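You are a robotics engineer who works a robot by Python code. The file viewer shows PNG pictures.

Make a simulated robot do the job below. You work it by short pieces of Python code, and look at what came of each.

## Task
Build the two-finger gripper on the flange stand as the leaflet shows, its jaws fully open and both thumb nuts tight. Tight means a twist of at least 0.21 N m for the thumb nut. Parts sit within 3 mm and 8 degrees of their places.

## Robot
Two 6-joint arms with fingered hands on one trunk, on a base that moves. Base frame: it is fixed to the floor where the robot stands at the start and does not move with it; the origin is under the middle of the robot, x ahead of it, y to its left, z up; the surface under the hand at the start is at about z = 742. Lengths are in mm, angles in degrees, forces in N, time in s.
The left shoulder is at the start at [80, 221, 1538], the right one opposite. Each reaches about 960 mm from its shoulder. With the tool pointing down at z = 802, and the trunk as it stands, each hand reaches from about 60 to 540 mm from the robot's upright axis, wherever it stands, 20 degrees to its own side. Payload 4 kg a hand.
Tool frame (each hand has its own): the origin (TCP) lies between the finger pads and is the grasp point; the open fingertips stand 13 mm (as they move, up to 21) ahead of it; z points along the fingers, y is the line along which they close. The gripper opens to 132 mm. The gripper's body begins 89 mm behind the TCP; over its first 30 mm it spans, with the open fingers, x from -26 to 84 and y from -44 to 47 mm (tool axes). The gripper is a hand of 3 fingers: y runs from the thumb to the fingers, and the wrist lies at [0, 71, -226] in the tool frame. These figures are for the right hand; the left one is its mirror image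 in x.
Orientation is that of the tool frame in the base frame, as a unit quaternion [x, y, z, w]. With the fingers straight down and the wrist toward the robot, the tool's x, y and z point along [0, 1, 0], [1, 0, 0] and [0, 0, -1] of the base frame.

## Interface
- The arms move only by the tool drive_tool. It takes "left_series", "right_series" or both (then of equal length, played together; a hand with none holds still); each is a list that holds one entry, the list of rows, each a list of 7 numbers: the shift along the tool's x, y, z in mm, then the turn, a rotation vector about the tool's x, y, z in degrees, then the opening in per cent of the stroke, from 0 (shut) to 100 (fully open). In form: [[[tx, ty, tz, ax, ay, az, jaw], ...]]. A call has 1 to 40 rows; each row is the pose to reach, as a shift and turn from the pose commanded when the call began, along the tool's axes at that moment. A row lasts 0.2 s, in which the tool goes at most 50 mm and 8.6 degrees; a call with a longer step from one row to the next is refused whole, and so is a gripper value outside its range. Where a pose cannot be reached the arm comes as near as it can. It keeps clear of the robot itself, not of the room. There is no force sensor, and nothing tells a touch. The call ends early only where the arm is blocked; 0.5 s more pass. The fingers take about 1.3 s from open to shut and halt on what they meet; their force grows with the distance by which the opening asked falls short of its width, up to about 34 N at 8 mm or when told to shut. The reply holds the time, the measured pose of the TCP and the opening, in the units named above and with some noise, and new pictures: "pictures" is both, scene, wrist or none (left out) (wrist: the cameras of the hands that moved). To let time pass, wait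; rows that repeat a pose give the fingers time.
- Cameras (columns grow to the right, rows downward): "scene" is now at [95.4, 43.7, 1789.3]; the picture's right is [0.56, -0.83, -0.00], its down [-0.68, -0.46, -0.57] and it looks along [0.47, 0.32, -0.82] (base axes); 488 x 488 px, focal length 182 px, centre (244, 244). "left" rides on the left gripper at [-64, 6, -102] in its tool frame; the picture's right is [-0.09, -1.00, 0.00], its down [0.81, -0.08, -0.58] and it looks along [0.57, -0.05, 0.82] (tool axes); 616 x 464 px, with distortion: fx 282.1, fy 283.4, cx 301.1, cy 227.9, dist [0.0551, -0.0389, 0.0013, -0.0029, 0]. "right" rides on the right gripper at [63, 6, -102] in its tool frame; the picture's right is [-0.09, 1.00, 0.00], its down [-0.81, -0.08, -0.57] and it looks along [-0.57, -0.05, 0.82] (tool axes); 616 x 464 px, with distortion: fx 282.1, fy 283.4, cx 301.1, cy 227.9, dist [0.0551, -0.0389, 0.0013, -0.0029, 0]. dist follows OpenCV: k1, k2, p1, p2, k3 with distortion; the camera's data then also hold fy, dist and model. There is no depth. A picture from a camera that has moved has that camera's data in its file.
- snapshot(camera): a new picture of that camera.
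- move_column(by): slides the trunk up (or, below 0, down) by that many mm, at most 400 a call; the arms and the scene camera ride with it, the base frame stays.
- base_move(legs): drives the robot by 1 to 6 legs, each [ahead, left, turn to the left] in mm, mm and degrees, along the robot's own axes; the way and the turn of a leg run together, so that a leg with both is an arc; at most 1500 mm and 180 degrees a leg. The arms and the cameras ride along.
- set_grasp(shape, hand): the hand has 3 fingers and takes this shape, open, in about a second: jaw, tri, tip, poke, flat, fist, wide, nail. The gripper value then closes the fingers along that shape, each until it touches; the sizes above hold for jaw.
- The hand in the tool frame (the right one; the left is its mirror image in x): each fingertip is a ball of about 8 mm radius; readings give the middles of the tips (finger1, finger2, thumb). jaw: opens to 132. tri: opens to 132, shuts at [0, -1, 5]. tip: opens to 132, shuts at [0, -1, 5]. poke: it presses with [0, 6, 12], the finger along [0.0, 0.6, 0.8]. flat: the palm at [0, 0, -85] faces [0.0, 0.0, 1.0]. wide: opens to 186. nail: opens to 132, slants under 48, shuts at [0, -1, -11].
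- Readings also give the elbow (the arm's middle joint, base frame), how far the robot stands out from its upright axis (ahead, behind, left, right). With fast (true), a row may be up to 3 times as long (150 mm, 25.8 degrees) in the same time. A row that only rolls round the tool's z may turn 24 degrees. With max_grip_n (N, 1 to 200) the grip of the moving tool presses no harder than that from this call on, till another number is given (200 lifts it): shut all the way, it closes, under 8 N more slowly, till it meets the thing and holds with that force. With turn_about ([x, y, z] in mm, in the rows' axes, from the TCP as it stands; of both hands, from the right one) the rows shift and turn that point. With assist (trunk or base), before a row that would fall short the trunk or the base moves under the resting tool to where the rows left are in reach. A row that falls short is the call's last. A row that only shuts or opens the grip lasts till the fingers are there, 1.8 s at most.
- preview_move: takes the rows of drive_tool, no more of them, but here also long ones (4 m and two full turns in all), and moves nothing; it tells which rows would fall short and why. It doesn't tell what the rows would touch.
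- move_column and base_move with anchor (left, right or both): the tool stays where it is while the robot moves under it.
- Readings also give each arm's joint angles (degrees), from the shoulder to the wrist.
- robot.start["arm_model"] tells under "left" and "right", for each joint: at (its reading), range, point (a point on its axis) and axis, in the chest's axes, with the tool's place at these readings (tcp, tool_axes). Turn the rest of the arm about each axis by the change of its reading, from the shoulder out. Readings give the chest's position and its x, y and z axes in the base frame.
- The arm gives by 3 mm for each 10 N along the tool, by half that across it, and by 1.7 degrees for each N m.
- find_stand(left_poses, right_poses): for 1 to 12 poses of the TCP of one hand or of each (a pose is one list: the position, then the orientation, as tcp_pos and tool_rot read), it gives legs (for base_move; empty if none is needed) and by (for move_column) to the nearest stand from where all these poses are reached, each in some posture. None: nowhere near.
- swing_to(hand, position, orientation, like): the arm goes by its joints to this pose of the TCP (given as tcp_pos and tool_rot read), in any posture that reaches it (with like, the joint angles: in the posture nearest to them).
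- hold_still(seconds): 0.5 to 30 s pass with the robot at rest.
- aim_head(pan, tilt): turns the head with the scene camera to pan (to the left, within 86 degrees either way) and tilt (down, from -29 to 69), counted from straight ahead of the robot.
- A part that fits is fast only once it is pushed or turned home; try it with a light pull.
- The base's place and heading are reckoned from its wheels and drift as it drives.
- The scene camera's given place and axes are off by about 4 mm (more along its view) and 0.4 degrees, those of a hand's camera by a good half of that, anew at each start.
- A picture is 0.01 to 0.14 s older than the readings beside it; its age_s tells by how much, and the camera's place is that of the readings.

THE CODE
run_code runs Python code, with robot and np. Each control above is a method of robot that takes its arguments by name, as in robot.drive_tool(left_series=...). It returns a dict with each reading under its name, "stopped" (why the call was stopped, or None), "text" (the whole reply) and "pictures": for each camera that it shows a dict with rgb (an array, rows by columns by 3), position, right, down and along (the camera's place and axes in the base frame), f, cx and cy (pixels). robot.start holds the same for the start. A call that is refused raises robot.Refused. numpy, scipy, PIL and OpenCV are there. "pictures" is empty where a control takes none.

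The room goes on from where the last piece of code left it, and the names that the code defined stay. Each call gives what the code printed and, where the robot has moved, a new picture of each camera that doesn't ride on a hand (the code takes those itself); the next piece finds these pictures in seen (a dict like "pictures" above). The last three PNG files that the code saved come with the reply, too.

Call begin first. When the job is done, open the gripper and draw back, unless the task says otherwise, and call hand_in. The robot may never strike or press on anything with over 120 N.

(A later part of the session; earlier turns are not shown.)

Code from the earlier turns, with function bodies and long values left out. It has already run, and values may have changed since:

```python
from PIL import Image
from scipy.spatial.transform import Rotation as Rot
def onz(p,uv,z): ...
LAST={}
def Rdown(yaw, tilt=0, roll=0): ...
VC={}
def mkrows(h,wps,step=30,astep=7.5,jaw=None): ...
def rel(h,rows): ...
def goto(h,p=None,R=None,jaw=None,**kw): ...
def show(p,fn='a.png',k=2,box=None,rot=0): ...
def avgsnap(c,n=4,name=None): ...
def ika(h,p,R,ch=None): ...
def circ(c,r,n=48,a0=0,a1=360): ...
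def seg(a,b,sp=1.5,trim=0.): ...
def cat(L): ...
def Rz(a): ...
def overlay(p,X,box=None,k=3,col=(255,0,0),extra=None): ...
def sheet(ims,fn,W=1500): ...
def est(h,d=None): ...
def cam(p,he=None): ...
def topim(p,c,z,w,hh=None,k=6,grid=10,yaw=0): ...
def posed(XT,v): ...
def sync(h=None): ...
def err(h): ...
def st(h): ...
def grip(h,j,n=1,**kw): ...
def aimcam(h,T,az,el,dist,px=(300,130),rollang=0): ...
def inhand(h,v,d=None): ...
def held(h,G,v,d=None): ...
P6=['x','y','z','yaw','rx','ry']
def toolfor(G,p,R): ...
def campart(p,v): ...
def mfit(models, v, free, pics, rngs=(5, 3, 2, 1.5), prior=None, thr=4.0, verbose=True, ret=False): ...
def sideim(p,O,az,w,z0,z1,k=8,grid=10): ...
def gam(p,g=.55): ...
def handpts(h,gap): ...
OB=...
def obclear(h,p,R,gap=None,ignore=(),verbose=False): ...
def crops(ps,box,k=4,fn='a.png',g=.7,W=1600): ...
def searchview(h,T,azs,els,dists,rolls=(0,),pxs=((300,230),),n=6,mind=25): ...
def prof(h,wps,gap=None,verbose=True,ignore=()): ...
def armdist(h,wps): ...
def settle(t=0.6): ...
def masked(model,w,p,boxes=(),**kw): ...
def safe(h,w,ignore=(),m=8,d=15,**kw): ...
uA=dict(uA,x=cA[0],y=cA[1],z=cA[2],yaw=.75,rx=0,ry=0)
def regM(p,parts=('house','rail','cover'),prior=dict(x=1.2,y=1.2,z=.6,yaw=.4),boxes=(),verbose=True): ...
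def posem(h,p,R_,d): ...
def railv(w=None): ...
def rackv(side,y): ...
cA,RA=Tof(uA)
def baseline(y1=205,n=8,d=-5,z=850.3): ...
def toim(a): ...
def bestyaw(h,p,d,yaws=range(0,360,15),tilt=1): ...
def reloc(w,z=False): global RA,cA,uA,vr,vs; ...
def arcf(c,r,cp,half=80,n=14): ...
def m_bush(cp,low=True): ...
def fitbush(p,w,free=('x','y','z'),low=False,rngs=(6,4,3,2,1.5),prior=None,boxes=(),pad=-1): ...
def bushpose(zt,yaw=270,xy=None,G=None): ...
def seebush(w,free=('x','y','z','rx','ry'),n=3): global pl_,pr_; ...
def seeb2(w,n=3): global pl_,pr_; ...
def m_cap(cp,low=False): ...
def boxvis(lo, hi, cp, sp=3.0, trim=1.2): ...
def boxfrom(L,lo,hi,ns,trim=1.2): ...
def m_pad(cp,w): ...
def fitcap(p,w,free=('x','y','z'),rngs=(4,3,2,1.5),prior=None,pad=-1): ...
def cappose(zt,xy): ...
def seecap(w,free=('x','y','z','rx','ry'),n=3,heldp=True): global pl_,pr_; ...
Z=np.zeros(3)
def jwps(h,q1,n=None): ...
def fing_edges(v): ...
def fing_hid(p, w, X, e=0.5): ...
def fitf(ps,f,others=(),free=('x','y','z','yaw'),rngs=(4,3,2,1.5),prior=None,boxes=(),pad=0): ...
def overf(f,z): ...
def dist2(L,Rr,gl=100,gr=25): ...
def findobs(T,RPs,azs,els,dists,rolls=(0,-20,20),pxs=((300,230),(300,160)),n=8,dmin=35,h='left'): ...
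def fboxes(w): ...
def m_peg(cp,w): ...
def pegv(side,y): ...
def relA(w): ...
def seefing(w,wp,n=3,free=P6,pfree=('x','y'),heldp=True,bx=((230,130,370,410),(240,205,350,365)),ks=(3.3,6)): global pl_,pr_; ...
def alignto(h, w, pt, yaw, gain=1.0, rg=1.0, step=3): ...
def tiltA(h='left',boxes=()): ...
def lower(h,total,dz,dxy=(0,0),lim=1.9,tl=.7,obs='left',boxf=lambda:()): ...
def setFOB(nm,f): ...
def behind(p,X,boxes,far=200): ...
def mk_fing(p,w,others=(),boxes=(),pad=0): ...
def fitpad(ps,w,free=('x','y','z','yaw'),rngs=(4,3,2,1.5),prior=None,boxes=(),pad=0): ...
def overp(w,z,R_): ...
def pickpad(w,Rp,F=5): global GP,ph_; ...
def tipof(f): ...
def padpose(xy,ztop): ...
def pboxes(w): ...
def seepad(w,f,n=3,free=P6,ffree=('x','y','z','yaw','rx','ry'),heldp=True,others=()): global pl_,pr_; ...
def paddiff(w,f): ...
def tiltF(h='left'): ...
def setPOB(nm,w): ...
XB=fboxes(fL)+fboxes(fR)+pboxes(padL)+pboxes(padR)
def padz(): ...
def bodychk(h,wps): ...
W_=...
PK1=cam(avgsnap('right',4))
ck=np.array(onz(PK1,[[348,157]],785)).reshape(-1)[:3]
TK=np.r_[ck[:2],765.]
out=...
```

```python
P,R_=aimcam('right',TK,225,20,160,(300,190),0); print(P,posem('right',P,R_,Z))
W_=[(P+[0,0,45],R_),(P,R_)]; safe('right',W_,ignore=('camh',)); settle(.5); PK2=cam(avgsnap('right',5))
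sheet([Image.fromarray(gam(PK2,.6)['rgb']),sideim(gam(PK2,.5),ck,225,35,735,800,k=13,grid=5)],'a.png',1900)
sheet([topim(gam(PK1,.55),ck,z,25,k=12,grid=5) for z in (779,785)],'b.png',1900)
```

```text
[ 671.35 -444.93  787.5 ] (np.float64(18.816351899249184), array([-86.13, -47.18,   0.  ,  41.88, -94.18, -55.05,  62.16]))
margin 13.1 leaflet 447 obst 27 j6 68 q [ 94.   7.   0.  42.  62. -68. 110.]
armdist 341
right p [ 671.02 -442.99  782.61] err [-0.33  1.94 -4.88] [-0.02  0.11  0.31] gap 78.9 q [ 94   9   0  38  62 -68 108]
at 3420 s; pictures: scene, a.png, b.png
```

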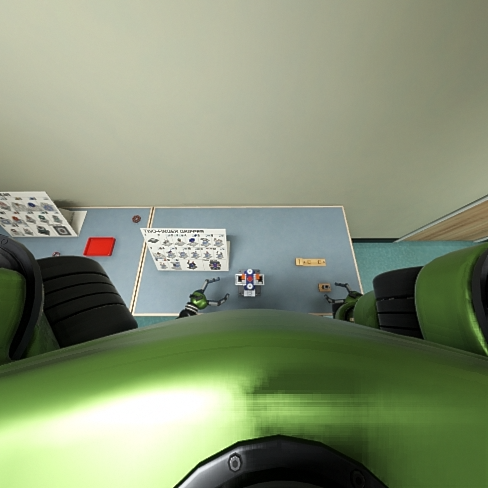

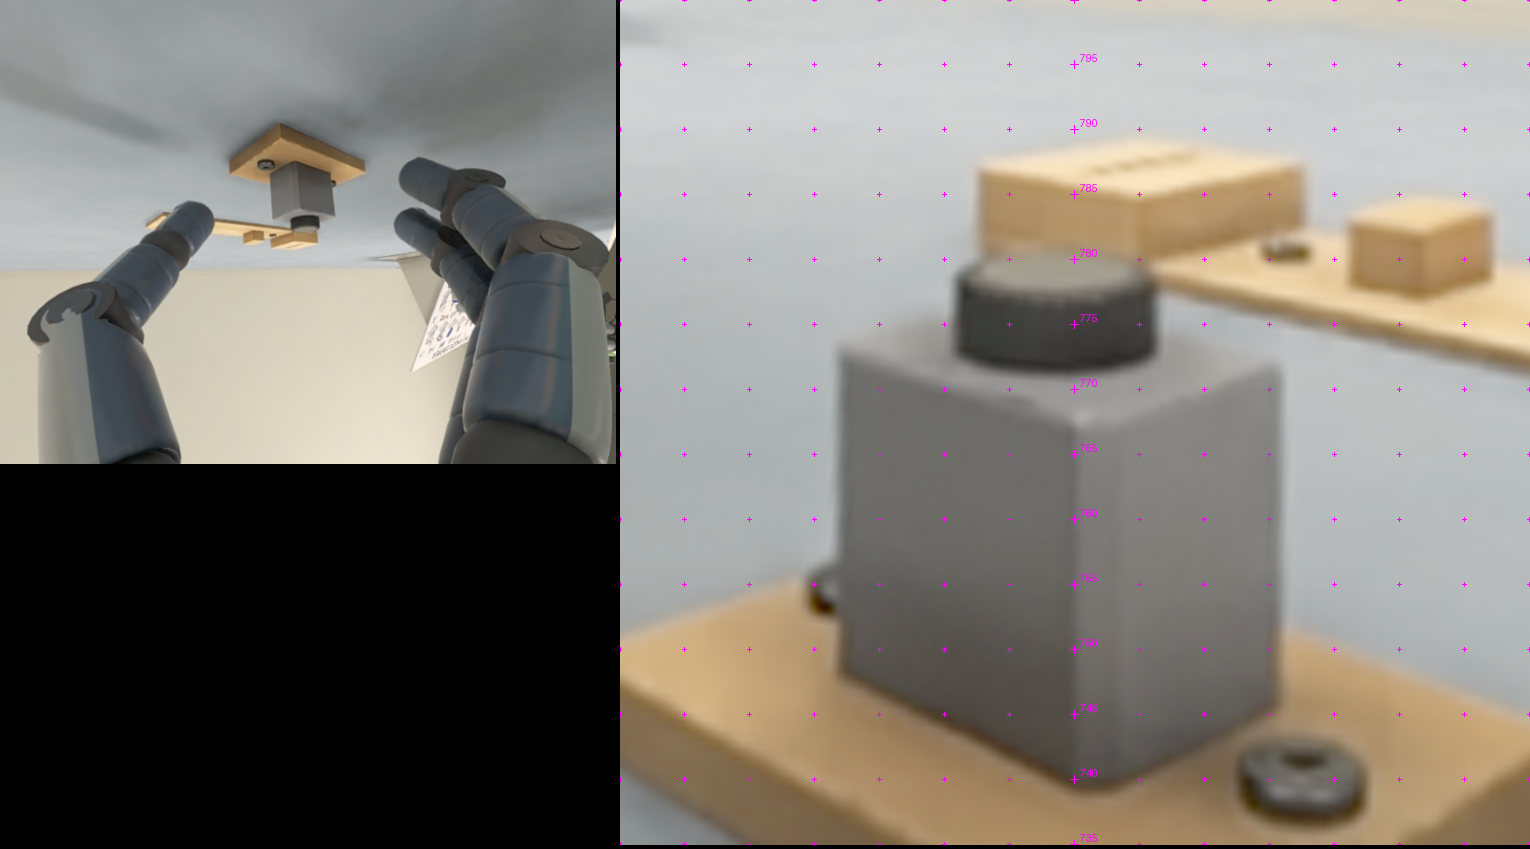

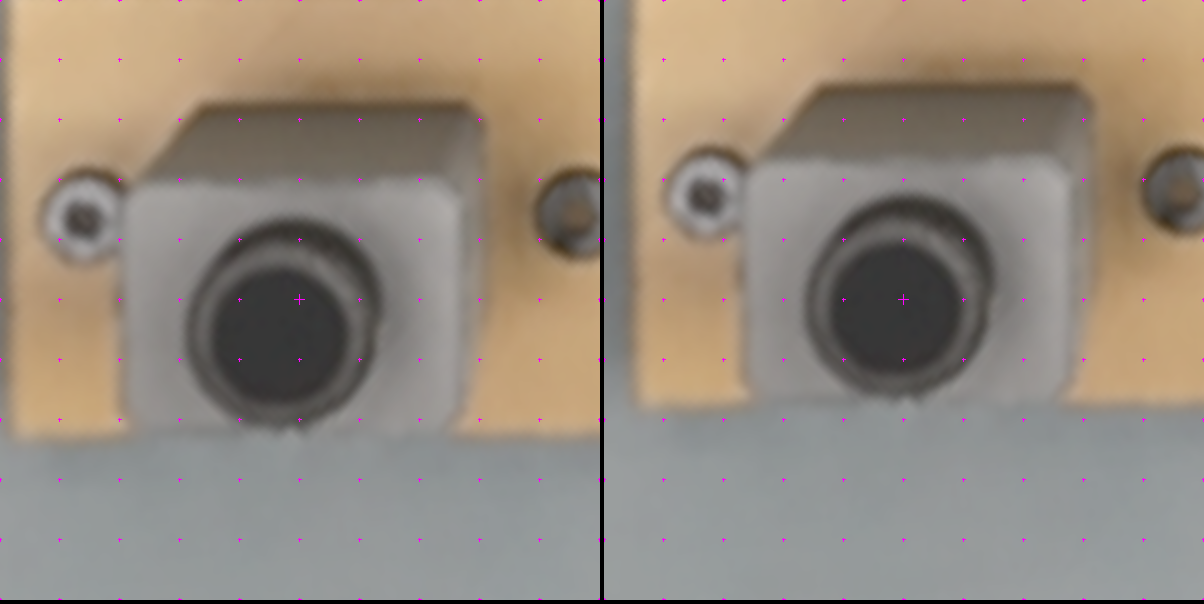

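```python
def Rpinch(th,psi=16.9,myaw=0): return Rz(myaw)@Rot.from_euler('y',-th,degrees=True).as_matrix()@Rdown(90+psi,1)
print(Rpinch(12)[:,2])
PIN=np.array([-6.,-.3,4.6])
for th in (0,8,12,18):
    R_=Rpinch(th); s=''
    for c_ in ((696,-420,768),(696,-420,830),(655,11,802),(655,11,820),(620,11,820),(620,-100,820)):
        m_,q=posem('right',np.array(c_,float)-R_@PIN,R_,Z); s+=' %d %s'%(round(m_),q.round().astype(int).tolist())
    print(th,s)
def m_mod(cp,w,plug=False):
    def pts(v): a,b,c=v['a'],v['b'],v['c']; return [(a,b-c),(a-c,b),(-a+c,b),(-a,b-c),(-a,-b+c),(-a+c,-b),(a-c,-b),(a,-b+c)]
    P0=np.array(pts(w)); n=len(P0); vis=[]
    for i in range(n):
        e=P0[(i+1)%n]-P0[i]; nn=np.array([e[1],-e[0]]); vis.append(nn@(cp[:2]-P0[i])>0)
    top=cp[2]>w['H']
    def m(v):
        P_=np.array(pts(v)); H=v['H']; o=[]
        for i in range(n):
            A,B=P_[i],P_[(i+1)%n]
            if i%2==1:
                if top or vis[i]: o.append(seg([*A,H],[*B,H],-8,1))
                if vis[i]: o.append(seg([*A,0],[*B,0],-8,1))
            if vis[i]!=vis[i-1]: o.append(seg([*A,0],[*A,H],-9,1.5))
        a0=np.degrees(np.arctan2(cp[1],cp[0]))
        o+=[circ([0,0,H+v['hl']],v['rl']-.2,12,a0+100,a0+260),arcf([0,0,H],v['rl'],cp,80,12)]
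        return cat(o)
    return m
def mboxes(w): return [(w,(-w['a']+.7,-w['b']+.7,.3),(w['a']-.7,w['b']-.7,w['H']-.4))]
def lensbox(w): return [(w,(-6.5,-6.5,w['H']),(6.5,6.5,w['H']+w['hl']-.5))]
def fitmod(ps,w,free=('x','y','z','yaw'),rngs=(4,3,2,1.5),prior=None,boxes=(),pad=0):
    for it in range(2):
        ms=[masked(m_mod(campart(q,w),w),w,q,list(boxes)+lensbox(w),pad=pad) for q in ps]; w=mfit(ms,w,list(free),ps,rngs=rngs if it==0 else (2,1.5),thr=3,prior=prior,verbose=(it==1))
    return w,ms
wk=dict(x=694.5,y=-419.5,z=748,yaw=0,rx=0,ry=0,a=11,b=14,c=1.5,H=26,rl=7.7,hl=6)
wk,ms=fitmod([PK1,PK2],wk,rngs=(8,6,4,3,2,1.5)); wk,ms=fitmod([PK1,PK2],wk,('x','y','z','yaw','a','b','c','H','rl','hl'),rngs=(3,2,1.5))
sheet([overlay(gam(q,.5),posed(m(wk),wk)[0],k=8) for q,m in zip([PK1,PK2],ms)],'a.png',1900)
```

```text
[ 0.21 -0.02 -0.98]
0  15 [50, -16, 0, 75, -38, -25, -127] 24 [50, -22, 0, 91, -28, -34, -139] 14 [-72, -7, 0, 74, -22, -101, -32] 11 [-72, -9, 0, 79, -23, -104, -34] 8 [-79, -10, 0, 80, -19, -107, -27] 14 [-72, -25, 0, 91, -23, -101, -32]
8  4 [58, -18, 0, 75, -22, -14, -143] 0 [58, -24, 0, 91, -13, -24, -152] 13 [-78, -8, 0, 73, -25, -102, -23] 10 [-78, -9, 0, 78, -25, -105, -24] 8 [-85, -10, 0, 79, -21, -107, -18] 12 [-82, -25, 0, 90, -23, -103, -19]
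12  0 [62, -19, 0, 74, 2, -10, -166] -1 [62, -25, 0, 91, 1, -21, -165] 13 [-81, -8, 0, 72, -26, -102, -18] 10 [-81, -9, 0, 77, -27, -105, -20] 7 [-88, -10, 0, 78, -22, -108, -13] 11 [-87, -25, 0, 89, -22, -104, -13]
18  0 [69, -19, 0, 73, 59, -10, 137] -2 [69, -25, 0, 89, 29, -18, 167] 12 [-86, -7, 0, 70, -28, -103, -11] 9 [-86, -9, 0, 75, -28, -106, -12] 6 [-93, -9, 0, 75, -24, -109, -6] 8 [-95, -24, 0, 87, -22, -107, -3]
{'x': 694.02, 'y': -420.47, 'z': 747.47, 'yaw': -2.23} [(72, 0.72, 0.42), (77, 0.47, 0.61)]
{'x': 694.51, 'y': -419.72, 'z': 747.34, 'yaw': -2.68, 'a': 10.19, 'b': 14.38, 'c': 0.07, 'H': 25.78, 'rl': 7.0, 'hl': 6.08} [(97, 0.59, 0.51), (88, 0.3, 0.8)]
at 3420 s; pictures: a.png
```

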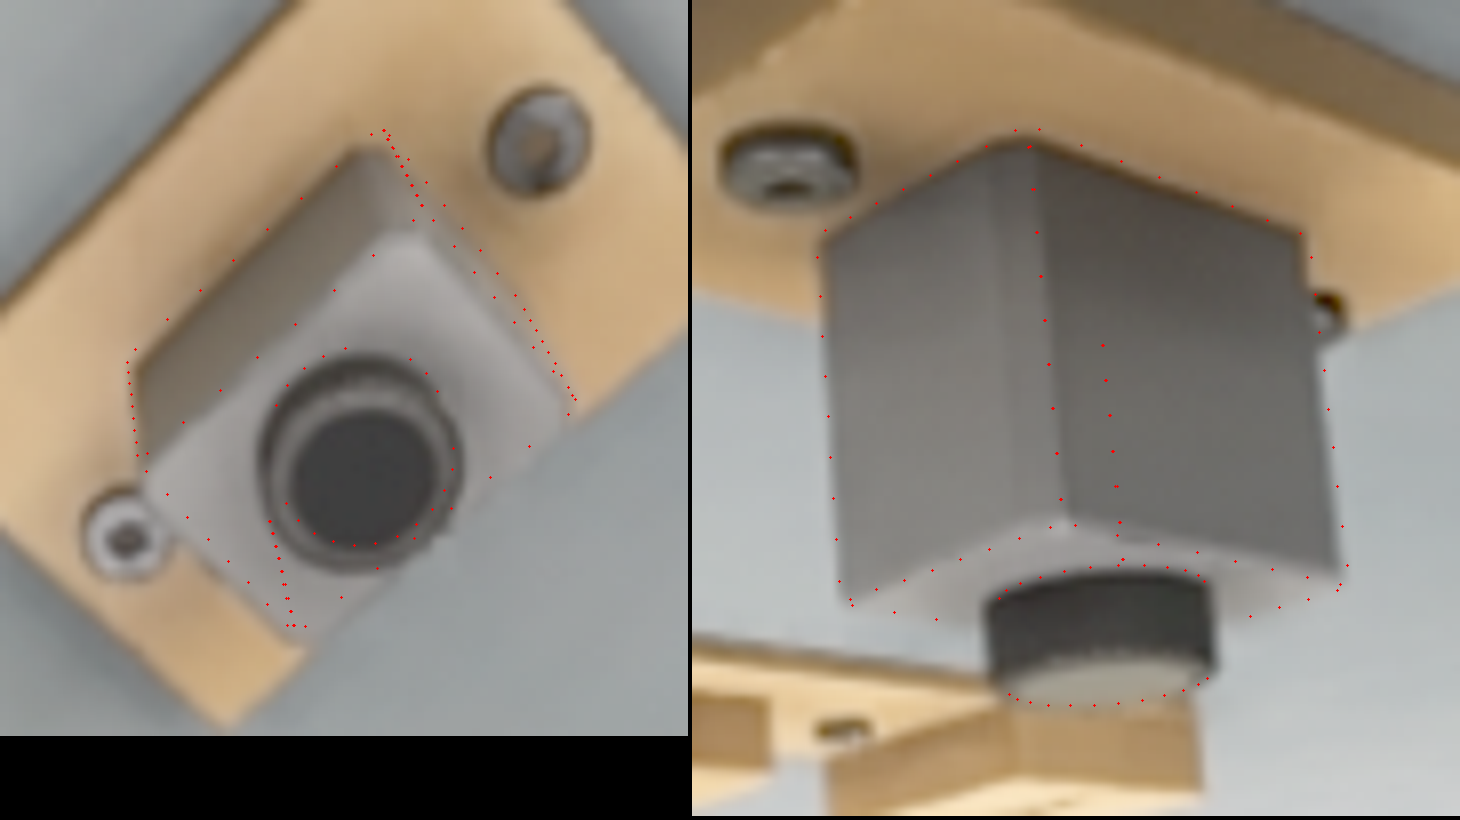

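```python
wk.update(c=1.8,a=11,b=14,yaw=0,z=749.3,rl=7.5)
Rk=Rpinch(0); p_,R_=est('right'); safe('right',[(p_+[0,0,70],R_)],ignore=('camh',)); grip('right',52/1.32)
def overk(w,z,R_=None): R_=Rk if R_ is None else R_; return np.r_[w['x'],w['y'],z]-R_@PIN
W_=[(np.array([740,-420,855.]),Rdown(250,1)),(np.array([760,-420,850.]),Rdown(310,-8)),(np.array([760,-420,850.]),Rdown(10,-8)),(np.array([740,-420,840.]),Rdown(60,-3)),(overk(wk,815),Rk)]
print(bodychk('right',W_)); safe('right',W_,step=25,astep=7); settle(.5); PK3=cam(avgsnap('right',4))
wk,ms=fitmod([PK3],wk,('x','y','yaw'),rngs=(8,6,4,3,2,1.5)); print(inhand('right',wk)[0])
safe('right',[(overk(wk,790)+[-18,0,0],Rk)],ignore=('cam','camh'),step=8); settle(.5); PK4=cam(avgsnap('right',4))
wk,ms=fitmod([PK3,PK4],wk,('x','y','z','yaw')); wk,ms=fitmod([PK3,PK4],wk,('x','y','z','yaw','a','b','H','rl','hl'),rngs=(2.5,1.5),prior=dict(H=1,hl=1))
sheet([overlay(gam(q,.5),posed(m(wk),wk)[0],k=8) for q,m in zip([PK3,PK4],ms)],'a.png',1900)
```

```text
margin 13.2 leaflet 493 obst 28 j6 69 q [ 94.  -2.   0.  67.  57. -76. 124.]
armdist 375
right p [ 671.81 -443.14  852.08] err [ 0.81  0.97 -0.54] [-0.06  0.13  0.02] gap 78.9 q [ 94  -2   0  67  57 -76 124]
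2.7
margin 6.3 leaflet 374 obst 20 j6 31 q [  51.  -21.    0.   88.  -29.  -31. -137.]
armdist 328
right p [ 688.53 -423.27  820.43] err [-0.13 -2.17  0.84] [ 0.21  0.16 -0.16] gap 51.7 q [  52  -21    0   88  -27  -32 -140]
{'x': 694.5, 'y': -420.8, 'yaw': -2.78} [(86, 0.6, 0.5)]
[-6.37  1.55 71.15]
margin 32.8 leaflet 458 obst 38 j6 26 q [  55.  -20.    0.   82.  -29.  -26. -139.]
armdist 323
right p [ 670.57 -420.25  794.24] err [-0.07  1.93 -0.35] [-0.11  0.16 -0.24] gap 51.7 q [  55  -20    0   83  -29  -26 -140]
{'x': 693.28, 'y': -420.8, 'z': 751.76, 'yaw': -2.5} [(84, 0.42, 0.63), (44, 0.66, 0.43)]
{'x': 698.09, 'y': -419.51, 'z': 740.73, 'yaw': -0.8, 'a': 11.1, 'b': 15.47, 'H': 27.0, 'rl': 8.05, 'hl': 6.3} [(86, 0.42, 0.64), (73, 0.39, 0.77)]
at 3436 s; pictures: scene, a.png
```

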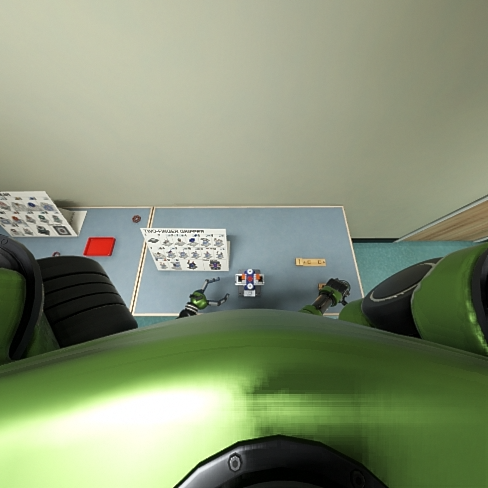

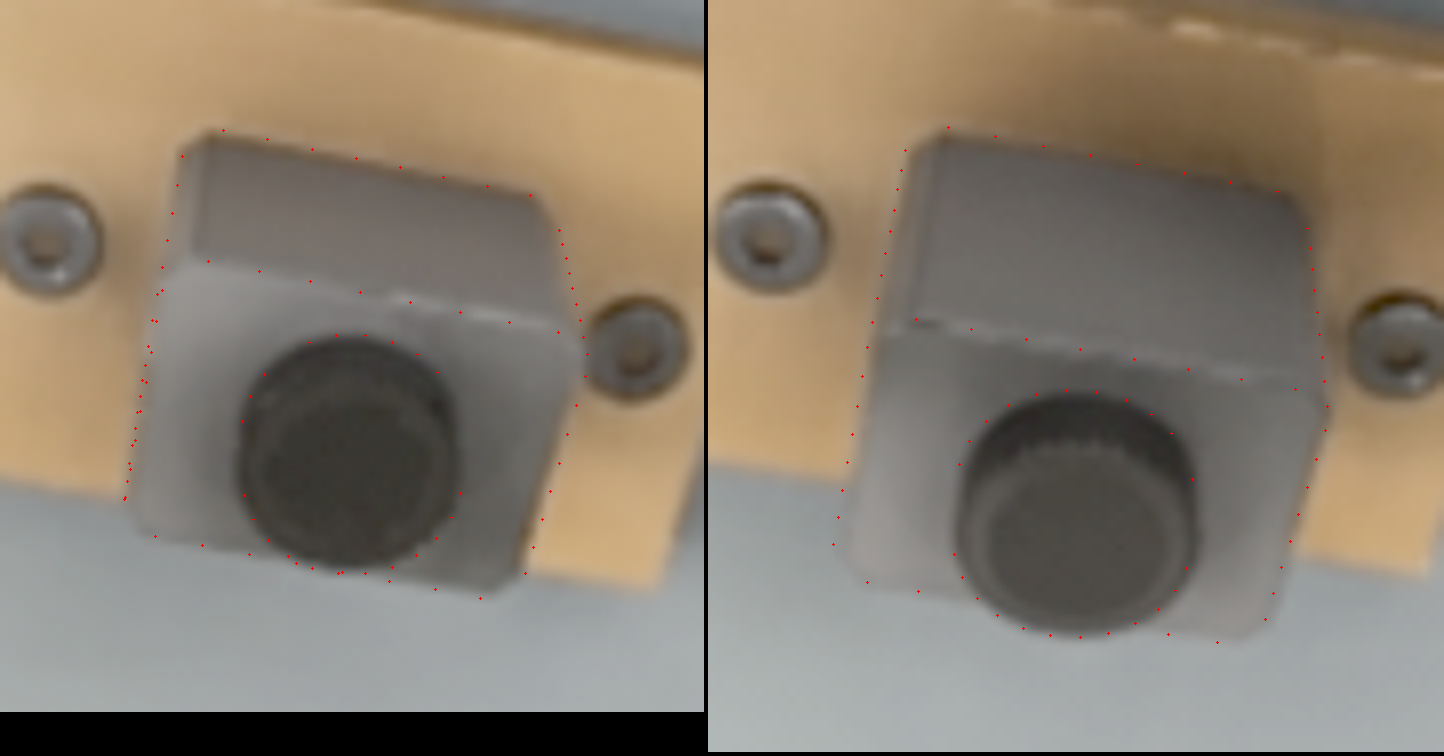

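```python
wk.update(x=694.5,y=-420.3,z=748.5,a=10.6,b=14.4,H=26,rl=7.6,hl=6,yaw=-1); PKs=[PK3,PK4]
for dP in ((50,0,12),(5,55,12),(5,-35,12),(-55,10,-5)):
    safe('right',[(overk(wk,795)+dP,Rk)],ignore=('camh',),step=15,quiet=True); settle(.5); PKs.append(cam(avgsnap('right',3)))
wk,ms=fitmod(PKs,wk,('x','y','z','yaw'),rngs=(5,4,3,2,1.5)); wk,ms=fitmod(PKs,wk,('x','y','z','yaw','a','b','H','rl','hl'),rngs=(2.5,1.5),prior=dict(H=1,hl=1))
sheet([overlay(gam(q,.5),posed(m(wk),wk)[0],k=6) for q,m in zip(PKs,ms)],'a.png',1900)
```

```text
margin 38.6 leaflet 449 obst 5 j6 28 q [  41.  -15.    0.   82.  -36.  -36. -124.]
armdist 326
margin 41.4 leaflet 420 obst 5 j6 35 q [  37.  -25.    0.   88.  -41.  -36. -116.]
armdist 326
margin 27.9 leaflet 436 obst 4 j6 29 q [  55.  -16.    0.   82.  -25.  -29. -144.]
armdist 325
margin 16.8 leaflet 454 obst 0 j6 21 q [  63.  -24.    0.   85.  -19.  -21. -155.]
armdist 312
{'x': 694.54, 'y': -420.02, 'z': 746.77, 'yaw': 0.31} [(69, 1.26, 0.23), (73, 0.44, 0.6), (79, 0.46, 0.56), (85, 0.65, 0.47), (50, 0.3, 0.68), (78, 0.48, 0.54)]
{'x': 694.99, 'y': -419.88, 'z': 746.33, 'yaw': 0.02, 'a': 10.94, 'b': 14.88, 'H': 25.96, 'rl': 7.89, 'hl': 5.84} [(85, 1.19, 0.14), (78, 0.33, 0.78), (80, 0.31, 0.78), (87, 0.34, 0.75), (49, 0.55, 0.55), (77, 0.25, 0.87)]
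at 3445 s; pictures: scene, a.png
```

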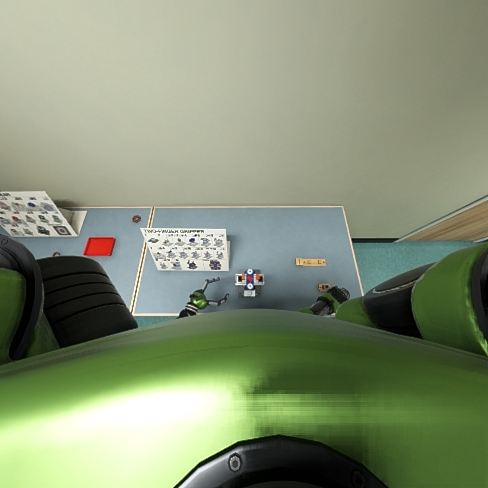

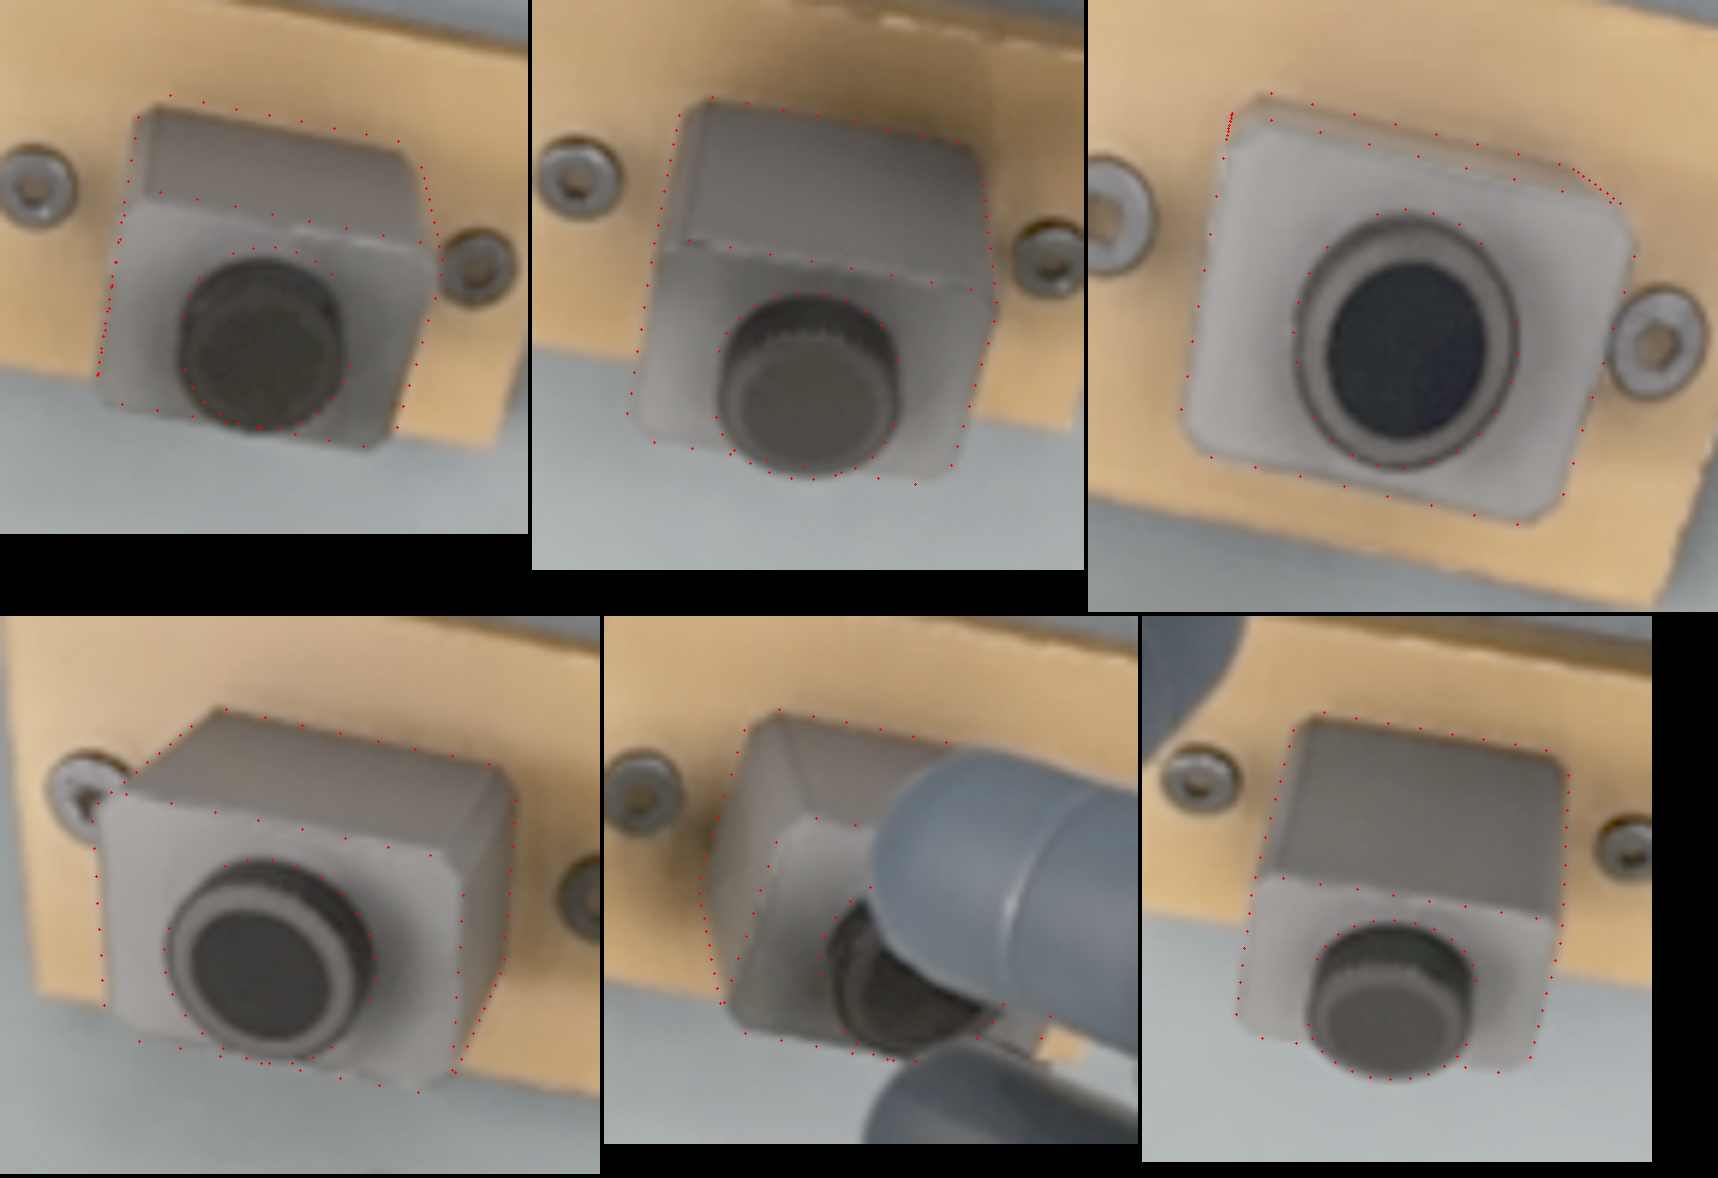

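```python
OB['cam']=(wk['x']-11,wk['x']+11,wk['y']-15,wk['y']+15,779); OB['camh']=(wk['x']-20,wk['x']+20,wk['y']-32,wk['y']+32,749.5)
Rk=Rpinch(0,16.1,wk['yaw']); grip('right',48/1.32)
safe('right',[(overk(wk,805)+[-30,0,0],Rk),(overk(wk,800),Rk)],ignore=('camh',),step=12); settle(.5); e=err('right')[0]
goto('right',overk(wk,782)-e*[.8,.8,.7],Rk,s=False,step=5); settle(.5); PK5=cam(avgsnap('right',3))
w,ms=fitmod([PK5],wk,('x','y','yaw')); off=inhand('right',w)[0]; print(off); d=Rk@np.array([off[0]+6,off[1]+.3,0]); assert np.hypot(*d[:2])<4
p_,R_=VC['right']; goto('right',p_+[d[0]*.8,d[1]*.8,-(off[2]-22.6)],R_,s=False,step=4); settle(.5); PK6=cam(avgsnap('right',3))
w,ms=fitmod([PK6],w,('x','y','yaw')); off=inhand('right',w)[0]; print(off); w2,_=fitmod([PK6],w,('x','y','z','yaw')); print(inhand('right',w2)[0])
overlay(gam(PK6,.5),posed(ms[0](w),w)[0],k=4,box=(190,130,430,320)).save('a.png')
```

```text
margin 22.3 leaflet 456 obst 18 j6 23 q [  50.  -19.    0.   84.  -33.  -30. -133.]
armdist 315
right p [ 689.9  -421.45  806.19] err [ 0.78 -0.27  1.59] [-0.12 -0.4  -0.03] gap 47.9 q [  51  -20    0   85  -31  -29 -135]
right p [ 689.68 -421.7   786.33] err [ 0.48 -0.28  0.94] [-0.08 -0.35  0.07] gap 47.9 q [  51  -18    0   80  -34  -26 -131]
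{'x': 694.54, 'y': -419.49, 'yaw': 0.46} [(79, 0.28, 0.87)]
[-5.09  1.53 40.06]
right p [ 688.69 -421.81  769.35] err [ 0.6  -1.58  1.42] [-0.13 -0.41 -0.08] gap 47.9 q [  52  -16    0   75  -38  -24 -127]
{'x': 695.11, 'y': -420.26, 'yaw': 0.88} [(74, 0.25, 0.81)]
[-6.46 -0.32 22.59]
{'x': 695.15, 'y': -420.26, 'z': 746.27, 'yaw': 0.89} [(74, 0.24, 0.81)]
[-6.49 -0.32 22.64]
at 3452 s; pictures: scene, a.png
```

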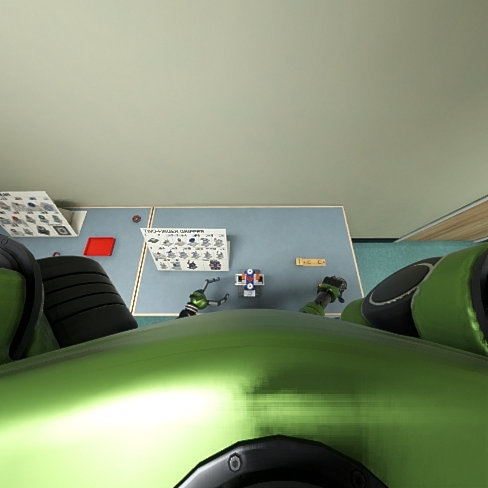

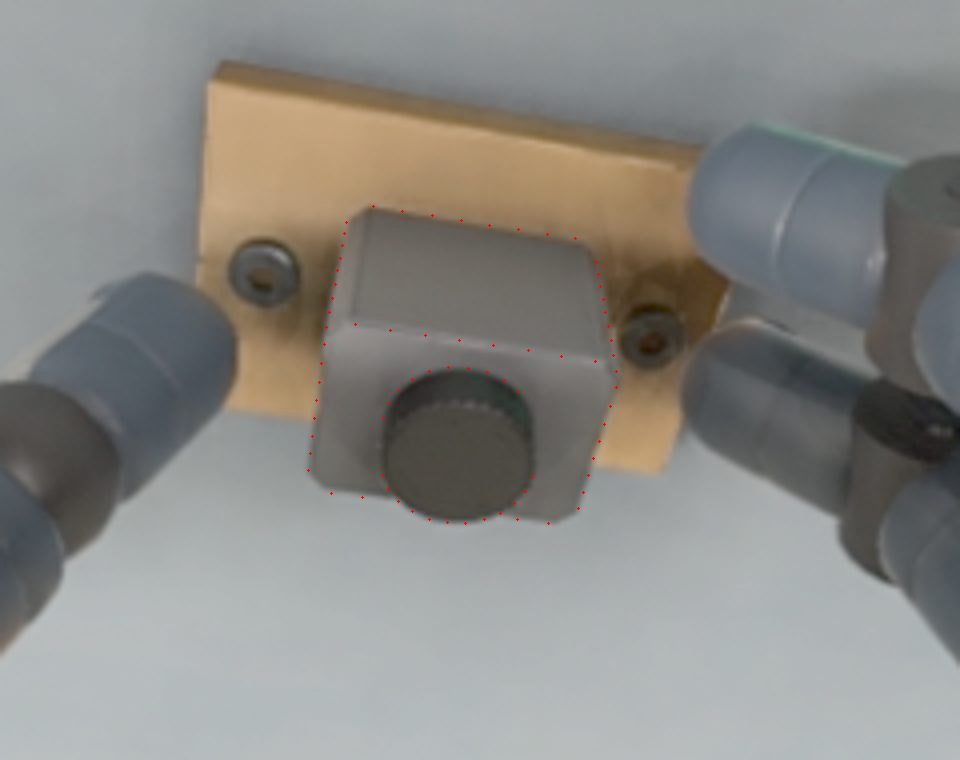

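```python
print(grip('right',20/1.32,max_grip_n=6)); settle(1); st('right'); print(LAST['right_fingertips'])
PK7=cam(avgsnap('right',3)); w,ms=fitmod([PK7],w,('x','y','yaw')); GK=inhand('right',w); print(GK[0]); im1=overlay(gam(PK7,.5),posed(ms[0](w),w)[0],k=3.8,box=(190,130,430,320))
p_,R_=VC['right']; goto('right',p_+[0,0,2.5],R_,s=False,step=1.5); settle(3); print(LAST['right_fingertips'])
PK8=cam(avgsnap('right',3)); w2,ms=fitmod([PK8],held('right',GK,w),P6,prior=dict(rx=2,ry=2,z=1)); print(inhand('right',w2)[0])
sheet([im1,overlay(gam(PK8,.5),posed(ms[0](w2),w2)[0],k=3.8,box=(190,130,430,320))],'a.png',1900)
```

```text
(24.9, array([[ 12. ,  15.6,   4.1],
       [-12.2,  22.1,   4.8],
       [ -0.1, -20.1,   3. ]]))
right p [ 688.17 -420.89  768.94] err [ 0.08 -0.66  1.01] [-0.09 -0.42 -0.03] gap 24.8 q [  52  -17    0   75  -38  -24 -127]
[[12.0, 15.6, 4.1], [-12.2, 22.1, 4.8], [-0.1, -20.1, 3.0]]
{'x': 694.78, 'y': -417.54, 'yaw': 2.03} [(64, 0.28, 0.72)]
[-7.13  1.86 22.63]
right p [ 688.27 -420.43  770.55] err [ 0.17 -0.21  0.12] [-0.05 -0.4   0.  ] gap 24.8 q [  51  -17    0   75  -38  -24 -127]
[[12.0, 15.6, 4.1], [-12.2, 22.1, 4.8], [-0.1, -20.1, 3.0]]
{'x': 694.64, 'y': -418.63, 'z': 748.64, 'yaw': -1.52, 'rx': -1.98, 'ry': 0.45} [(70, 0.35, 0.69)]
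[-6.37  0.7  22.45]
at 3457 s; pictures: scene, a.png
```

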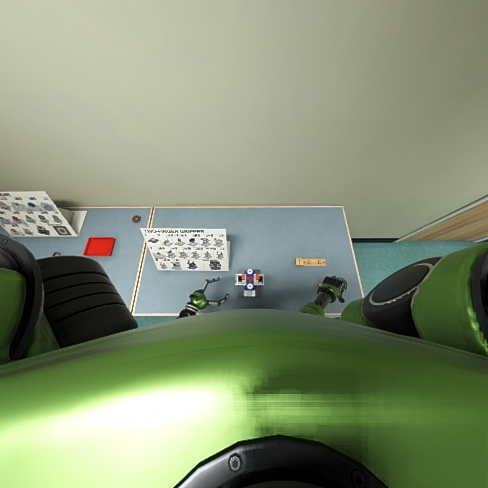

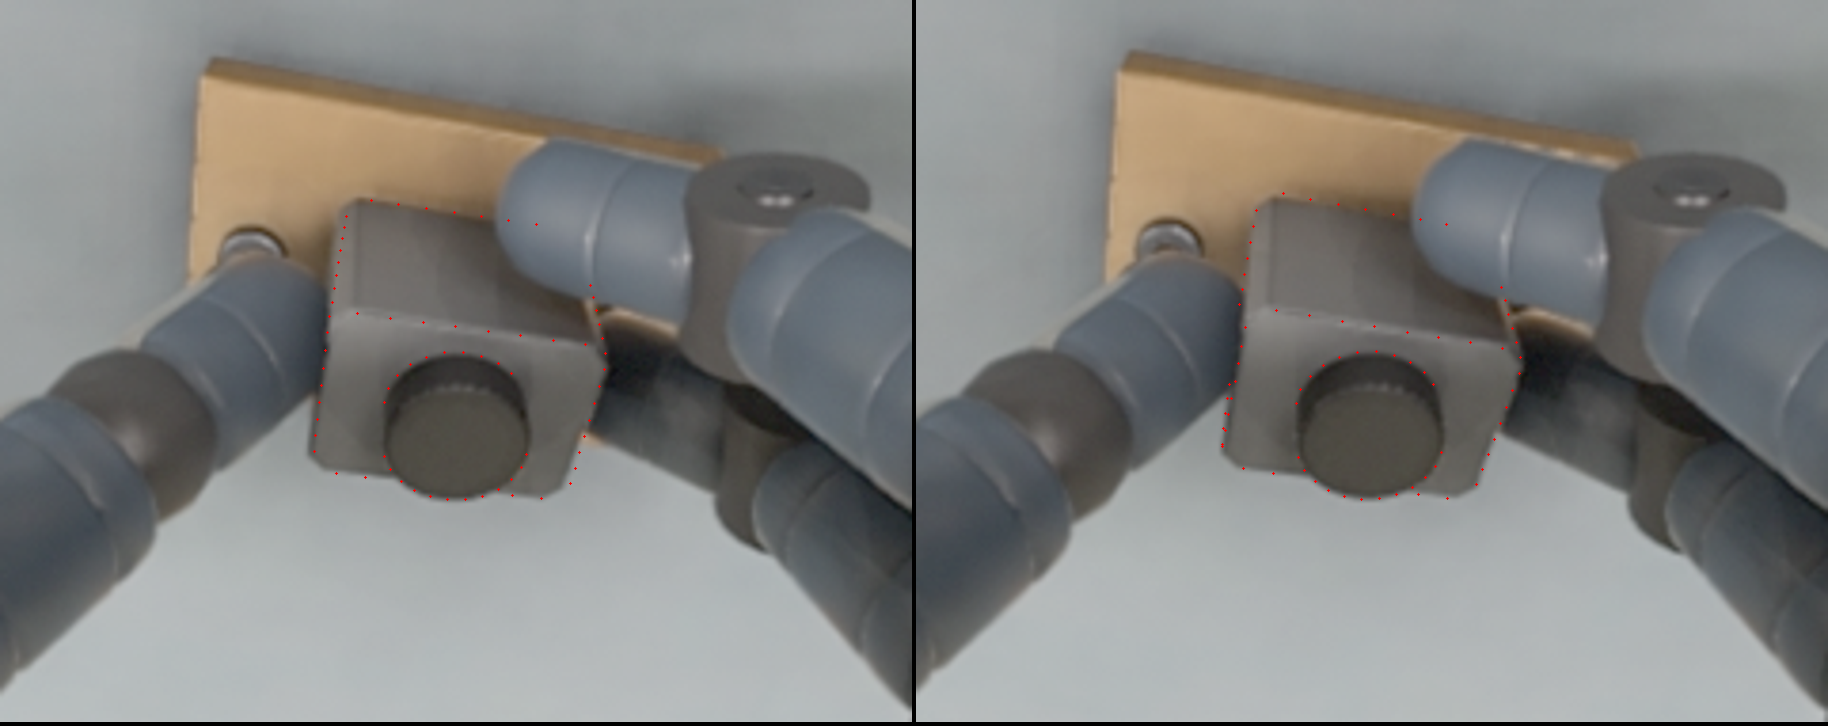

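```python
GK=inhand('right',w2); p_,R_=VC['right']; goto('right',p_+[0,0,8],R_,s=False,step=2); settle(1); ims=[]
for i in range(3):
    a_=cam(avgsnap('right',3)); w3,ms=fitmod([a_],held('right',GK,w2),P6,prior=dict(rx=3,ry=3,z=.5),pad=1.5); print(inhand('right',w3)[0],LAST['right_finger_gap'],LAST['right_fingertips'])
    ims.append(overlay(gam(a_,.5),posed(ms[0](w3),w3)[0],k=3.4,box=(220,130,400,300)))
    if i<2: settle(6)
sheet(ims,'a.png',1900)
```

```text
right p [ 687.77 -420.44  778.69] err [-0.33 -0.21  0.26] [ 0.04 -0.33 -0.1 ] gap 24.7 q [  52  -18    0   78  -36  -25 -130]
{'x': 694.87, 'y': -419.11, 'z': 756.91, 'yaw': -1.23, 'rx': -2.5, 'ry': 0.26} [(67, 0.25, 0.73)]
[-6.41  0.44 22.46] 24.7 [[12.0, 15.6, 4.1], [-12.2, 22.1, 4.8], [-0.1, -20.1, 3.0]]
{'x': 694.88, 'y': -419.13, 'z': 756.93, 'yaw': -1.48, 'rx': -2.53, 'ry': 0.17} [(67, 0.26, 0.72)]
[-6.41  0.42 22.44] 24.7 [[12.0, 15.6, 4.1], [-12.2, 22.1, 4.8], [-0.1, -20.1, 3.0]]
{'x': 694.84, 'y': -419.14, 'z': 756.93, 'yaw': -1.3, 'rx': -2.55, 'ry': 0.29} [(67, 0.26, 0.69)]
[-6.37  0.43 22.44] 24.7 [[12.0, 15.6, 4.1], [-12.2, 22.1, 4.8], [-0.1, -20.1, 3.0]]
at 3472 s; pictures: scene, a.png
```

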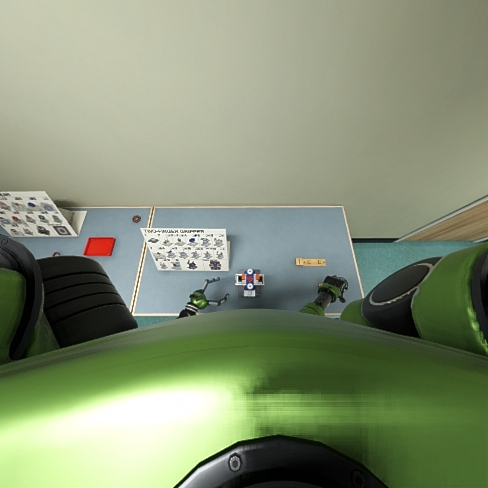

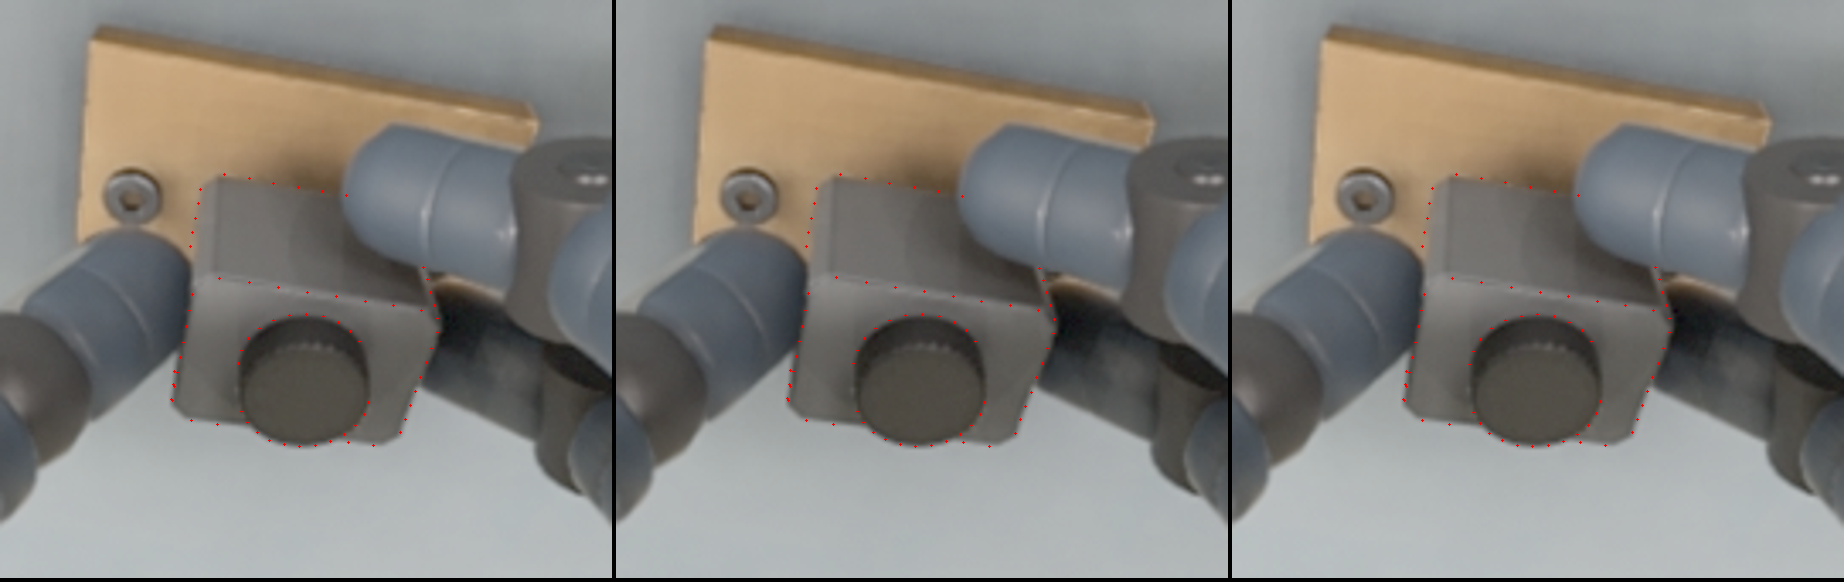

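```python
GK=inhand('right',w3); kh=dict(w3); del OB['cam']
SK=cA+RA@[-65,0,0]; print(SK)
def modpose(c,yaw=None): return toolfor(GK,np.array(c,float),Rz(uA['yaw'] if yaw is None else yaw))
RPs=[]
for c_ in ((SK[0],SK[1],783),(SK[0]-25,SK[1],797)):
    P,R_=modpose(c_); m_,q=posem('right',P,R_,Z); RPs.append((P,R_,q)); print(P,round(m_),q.round(),obclear('right',P,R_,25,ignore=('plate',),verbose=True))
res=findobs(np.r_[SK[:2],787.],RPs,(80,90,100,110),(6,12,20),(200,240,280),rolls=(0,-20,20),pxs=((300,230),(300,160),(300,100)),n=0,dmin=30)
res=[x for x in res if x[5][5]<-20]
for x in res[:16]: print(x[0],x[1],x[2],x[3].round(),x[5].round())
```

```text
[655.49  11.36 783.9 ]
{'flange': 22.9, 'housing': 2.9, 'rail': 18.8, 'cover': 5.6, 'rod1': 6.9, 'fL': 22.1, 'padL': 17.0, 'padR': 22.1}
[649.13   8.53 805.26] 16 [-71.  -9.   0.  76. -22. -99. -32.] (np.float64(2.8702176327911655), 'housing')
{}
[624.13   8.53 819.26] 12 [ -76.  -11.    0.   80.  -20. -103.  -28.] (np.float64(28.409034993175162), 'housing')
31 37 (110, 6, 240, -20, (300, 100)) [631. 134. 840.] [ -71.  -35.    0.   61. -130.  -46.   75.]
28 33 (110, 6, 240, -20, (300, 160)) [623. 127. 819.] [ -79.  -37.    0.   67. -113.  -39.   56.]
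26 31 (110, 12, 240, -20, (300, 100)) [633. 129. 852.] [ -71.  -40.    0.   73. -117.  -38.   58.]
21 37 (100, 20, 240, 20, (300, 100)) [626. 115. 871.] [ -68.  -40.    0.   74. -143.  -51.   35.]
18 48 (100, 12, 240, 20, (300, 100)) [624. 125. 855.] [ -71.  -34.    0.   57. -146.  -66.   47.]
17 56 (100, 6, 240, 20, (300, 100)) [623. 131. 842.] [ -72.  -26.    0.   38. -147.  -79.   57.]
17 53 (100, 12, 240, 20, (300, 160)) [630. 124. 833.] [ -63.  -36.    0.   64. -147.  -54.   37.]
16 60 (100, 6, 240, 20, (300, 160)) [629. 128. 821.] [ -66.  -30.    0.   49. -148.  -66.   46.]
13 41 (100, 20, 240, 20, (300, 160)) [631. 117. 849.] [ -53.  -41.    0.   78. -151.  -38.   29.]
5 40 (110, 6, 240, 0, (300, 100)) [617. 129. 844.] [ -47.  -33.    0.   53. -159.  -57.   72.]
27 77 (110, 6, 280, -20, (300, 100)) [617. 172. 844.] [ -71.  -39.    0.   60. -133.  -49.   79.]
26 96 (100, 12, 280, 20, (300, 230)) [630. 168. 814.] [ -61.  -40.    0.   70. -137.  -45.   20.]
26 71 (110, 6, 280, -20, (300, 160)) [610. 165. 824.] [ -75.  -40.    0.   67. -121.  -39.   62.]
24 85 (100, 12, 280, 20, (300, 160)) [623. 163. 842.] [ -70.  -40.    0.   65. -140.  -58.   36.]
24 79 (110, 6, 280, -20, (300, 230)) [598. 161. 797.] [-83. -41.   0.  73. -95. -33.  33.]
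23 81 (110, 12, 280, 0, (300, 230)) [601. 160. 814.] [ -40.  -43.    0.   79. -141.  -23.   29.]
at 3472 s; pictures: none, as the robot has not moved
```

```python
P,R_,q=RPs[0]
for g_ in (25,40):
    X,r=handpts('right',g_); Xw=(X@R_.T+P-np.r_[cA[:2],0])@RA
    def dbox(lo,hi): d=np.maximum(np.array(lo)-Xw,Xw-np.array(hi)); return np.linalg.norm(np.maximum(d,0),axis=1)-r
    dh=np.minimum(dbox((-50,-24,780),(50,24,824.6)),np.minimum(dbox((-47.5,-26.5,780),(50,26.5,824.6)),dbox((-45,-29,780),(50,29,824.6)))); dc=np.minimum(dbox((-50,-15,824),(50,15,848.4)),dbox((-45,-20,841),(50,20,848.4)))
    dn=np.hypot(np.maximum(np.hypot(Xw[:,0]+38,Xw[:,1])-13.8,0),np.maximum(np.maximum(852-Xw[:,2],Xw[:,2]-864.5),0))-r
    for nm,d in (('housing',dh),('cover',dc),('nut',dn)): i=d.argmin(); print(g_,nm,round(d[i],1),X[i].round(),r[i],Xw[i].round())
```

```text
25 housing 5.6 [  0. -26.  -3.] 8.5 [-64. -28. 808.]
25 cover 14.5 [  0. -31. -11.] 8.5 [-62. -33. 816.]
25 nut 27.0 [  0. -40. -72.] 10.0 [-61. -43. 877.]
40 housing 5.6 [  0. -28.   4.] 8.5 [-63. -30. 800.]
40 cover 18.4 [  0. -35.  -7.] 8.5 [-61. -36. 812.]
40 nut 28.3 [  0. -42. -72.] 10.0 [-60. -45. 877.]
at 3472 s; pictures: none, as the robot has not moved
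```

```python
P,R_=aimcam('left',np.r_[SK[:2],787.],100,11,255,(300,160),20); PLo6=(P,R_)
safe('left',[(P+[15,15,50],R_),PLo6]); settle(.5); PS1=regM(cam(avgsnap('left',4)),boxes=XB)
p_,R_=est('right')
W_=[(p_+[0,0,14],R_),(np.array([770,-320,795.]),R_),(np.array([765,-230,795.]),R_),(np.array([680,-150,805.]),R_),modpose((625,-75,797)),modpose((622,-42,797))]
print(bodychk('right',W_)); print(prof('right',W_,ignore=('camh',)),armdist('right',W_))
rows=mkrows('right',W_,100,20); print(robot.preview_move(right_series=[rel('right',rows)])['text'][:250])
sheet([Image.fromarray(gam(PS1,.7)['rgb'])]+crops([PS1],(255,125,355,200),10,fn=None),'a.png',1900)
```

```text
margin 20.1 leaflet 137 obst 45 j6 55 q [ -67.  -36.    0.   62. -144.  -57.   38.]
armdist 330
left p [628.58 141.2  833.1 ] err [ 1.27  1.64 -0.92] [ 0.2  -0.2   0.09] gap 73.4 q [ -64  -37    0   63 -146  -56   38]
regM left [-0.36  0.31  0.96] -0.26 333
4.4
margin 13.8 leaflet 216 obst 22 j6 28 q [ -75.  -19.    0.   86.  -20. -101.  -29.]
55.17820531567594 107.96298830313279
every row is in reach
right fingertips at the last pose, as now bent (base frame): [[544.0, 254.0, 819.0], [557.0, 275.0, 818.0], [578.0, 237.0, 819.0]]
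at 3474 s; pictures: scene, a.png
```

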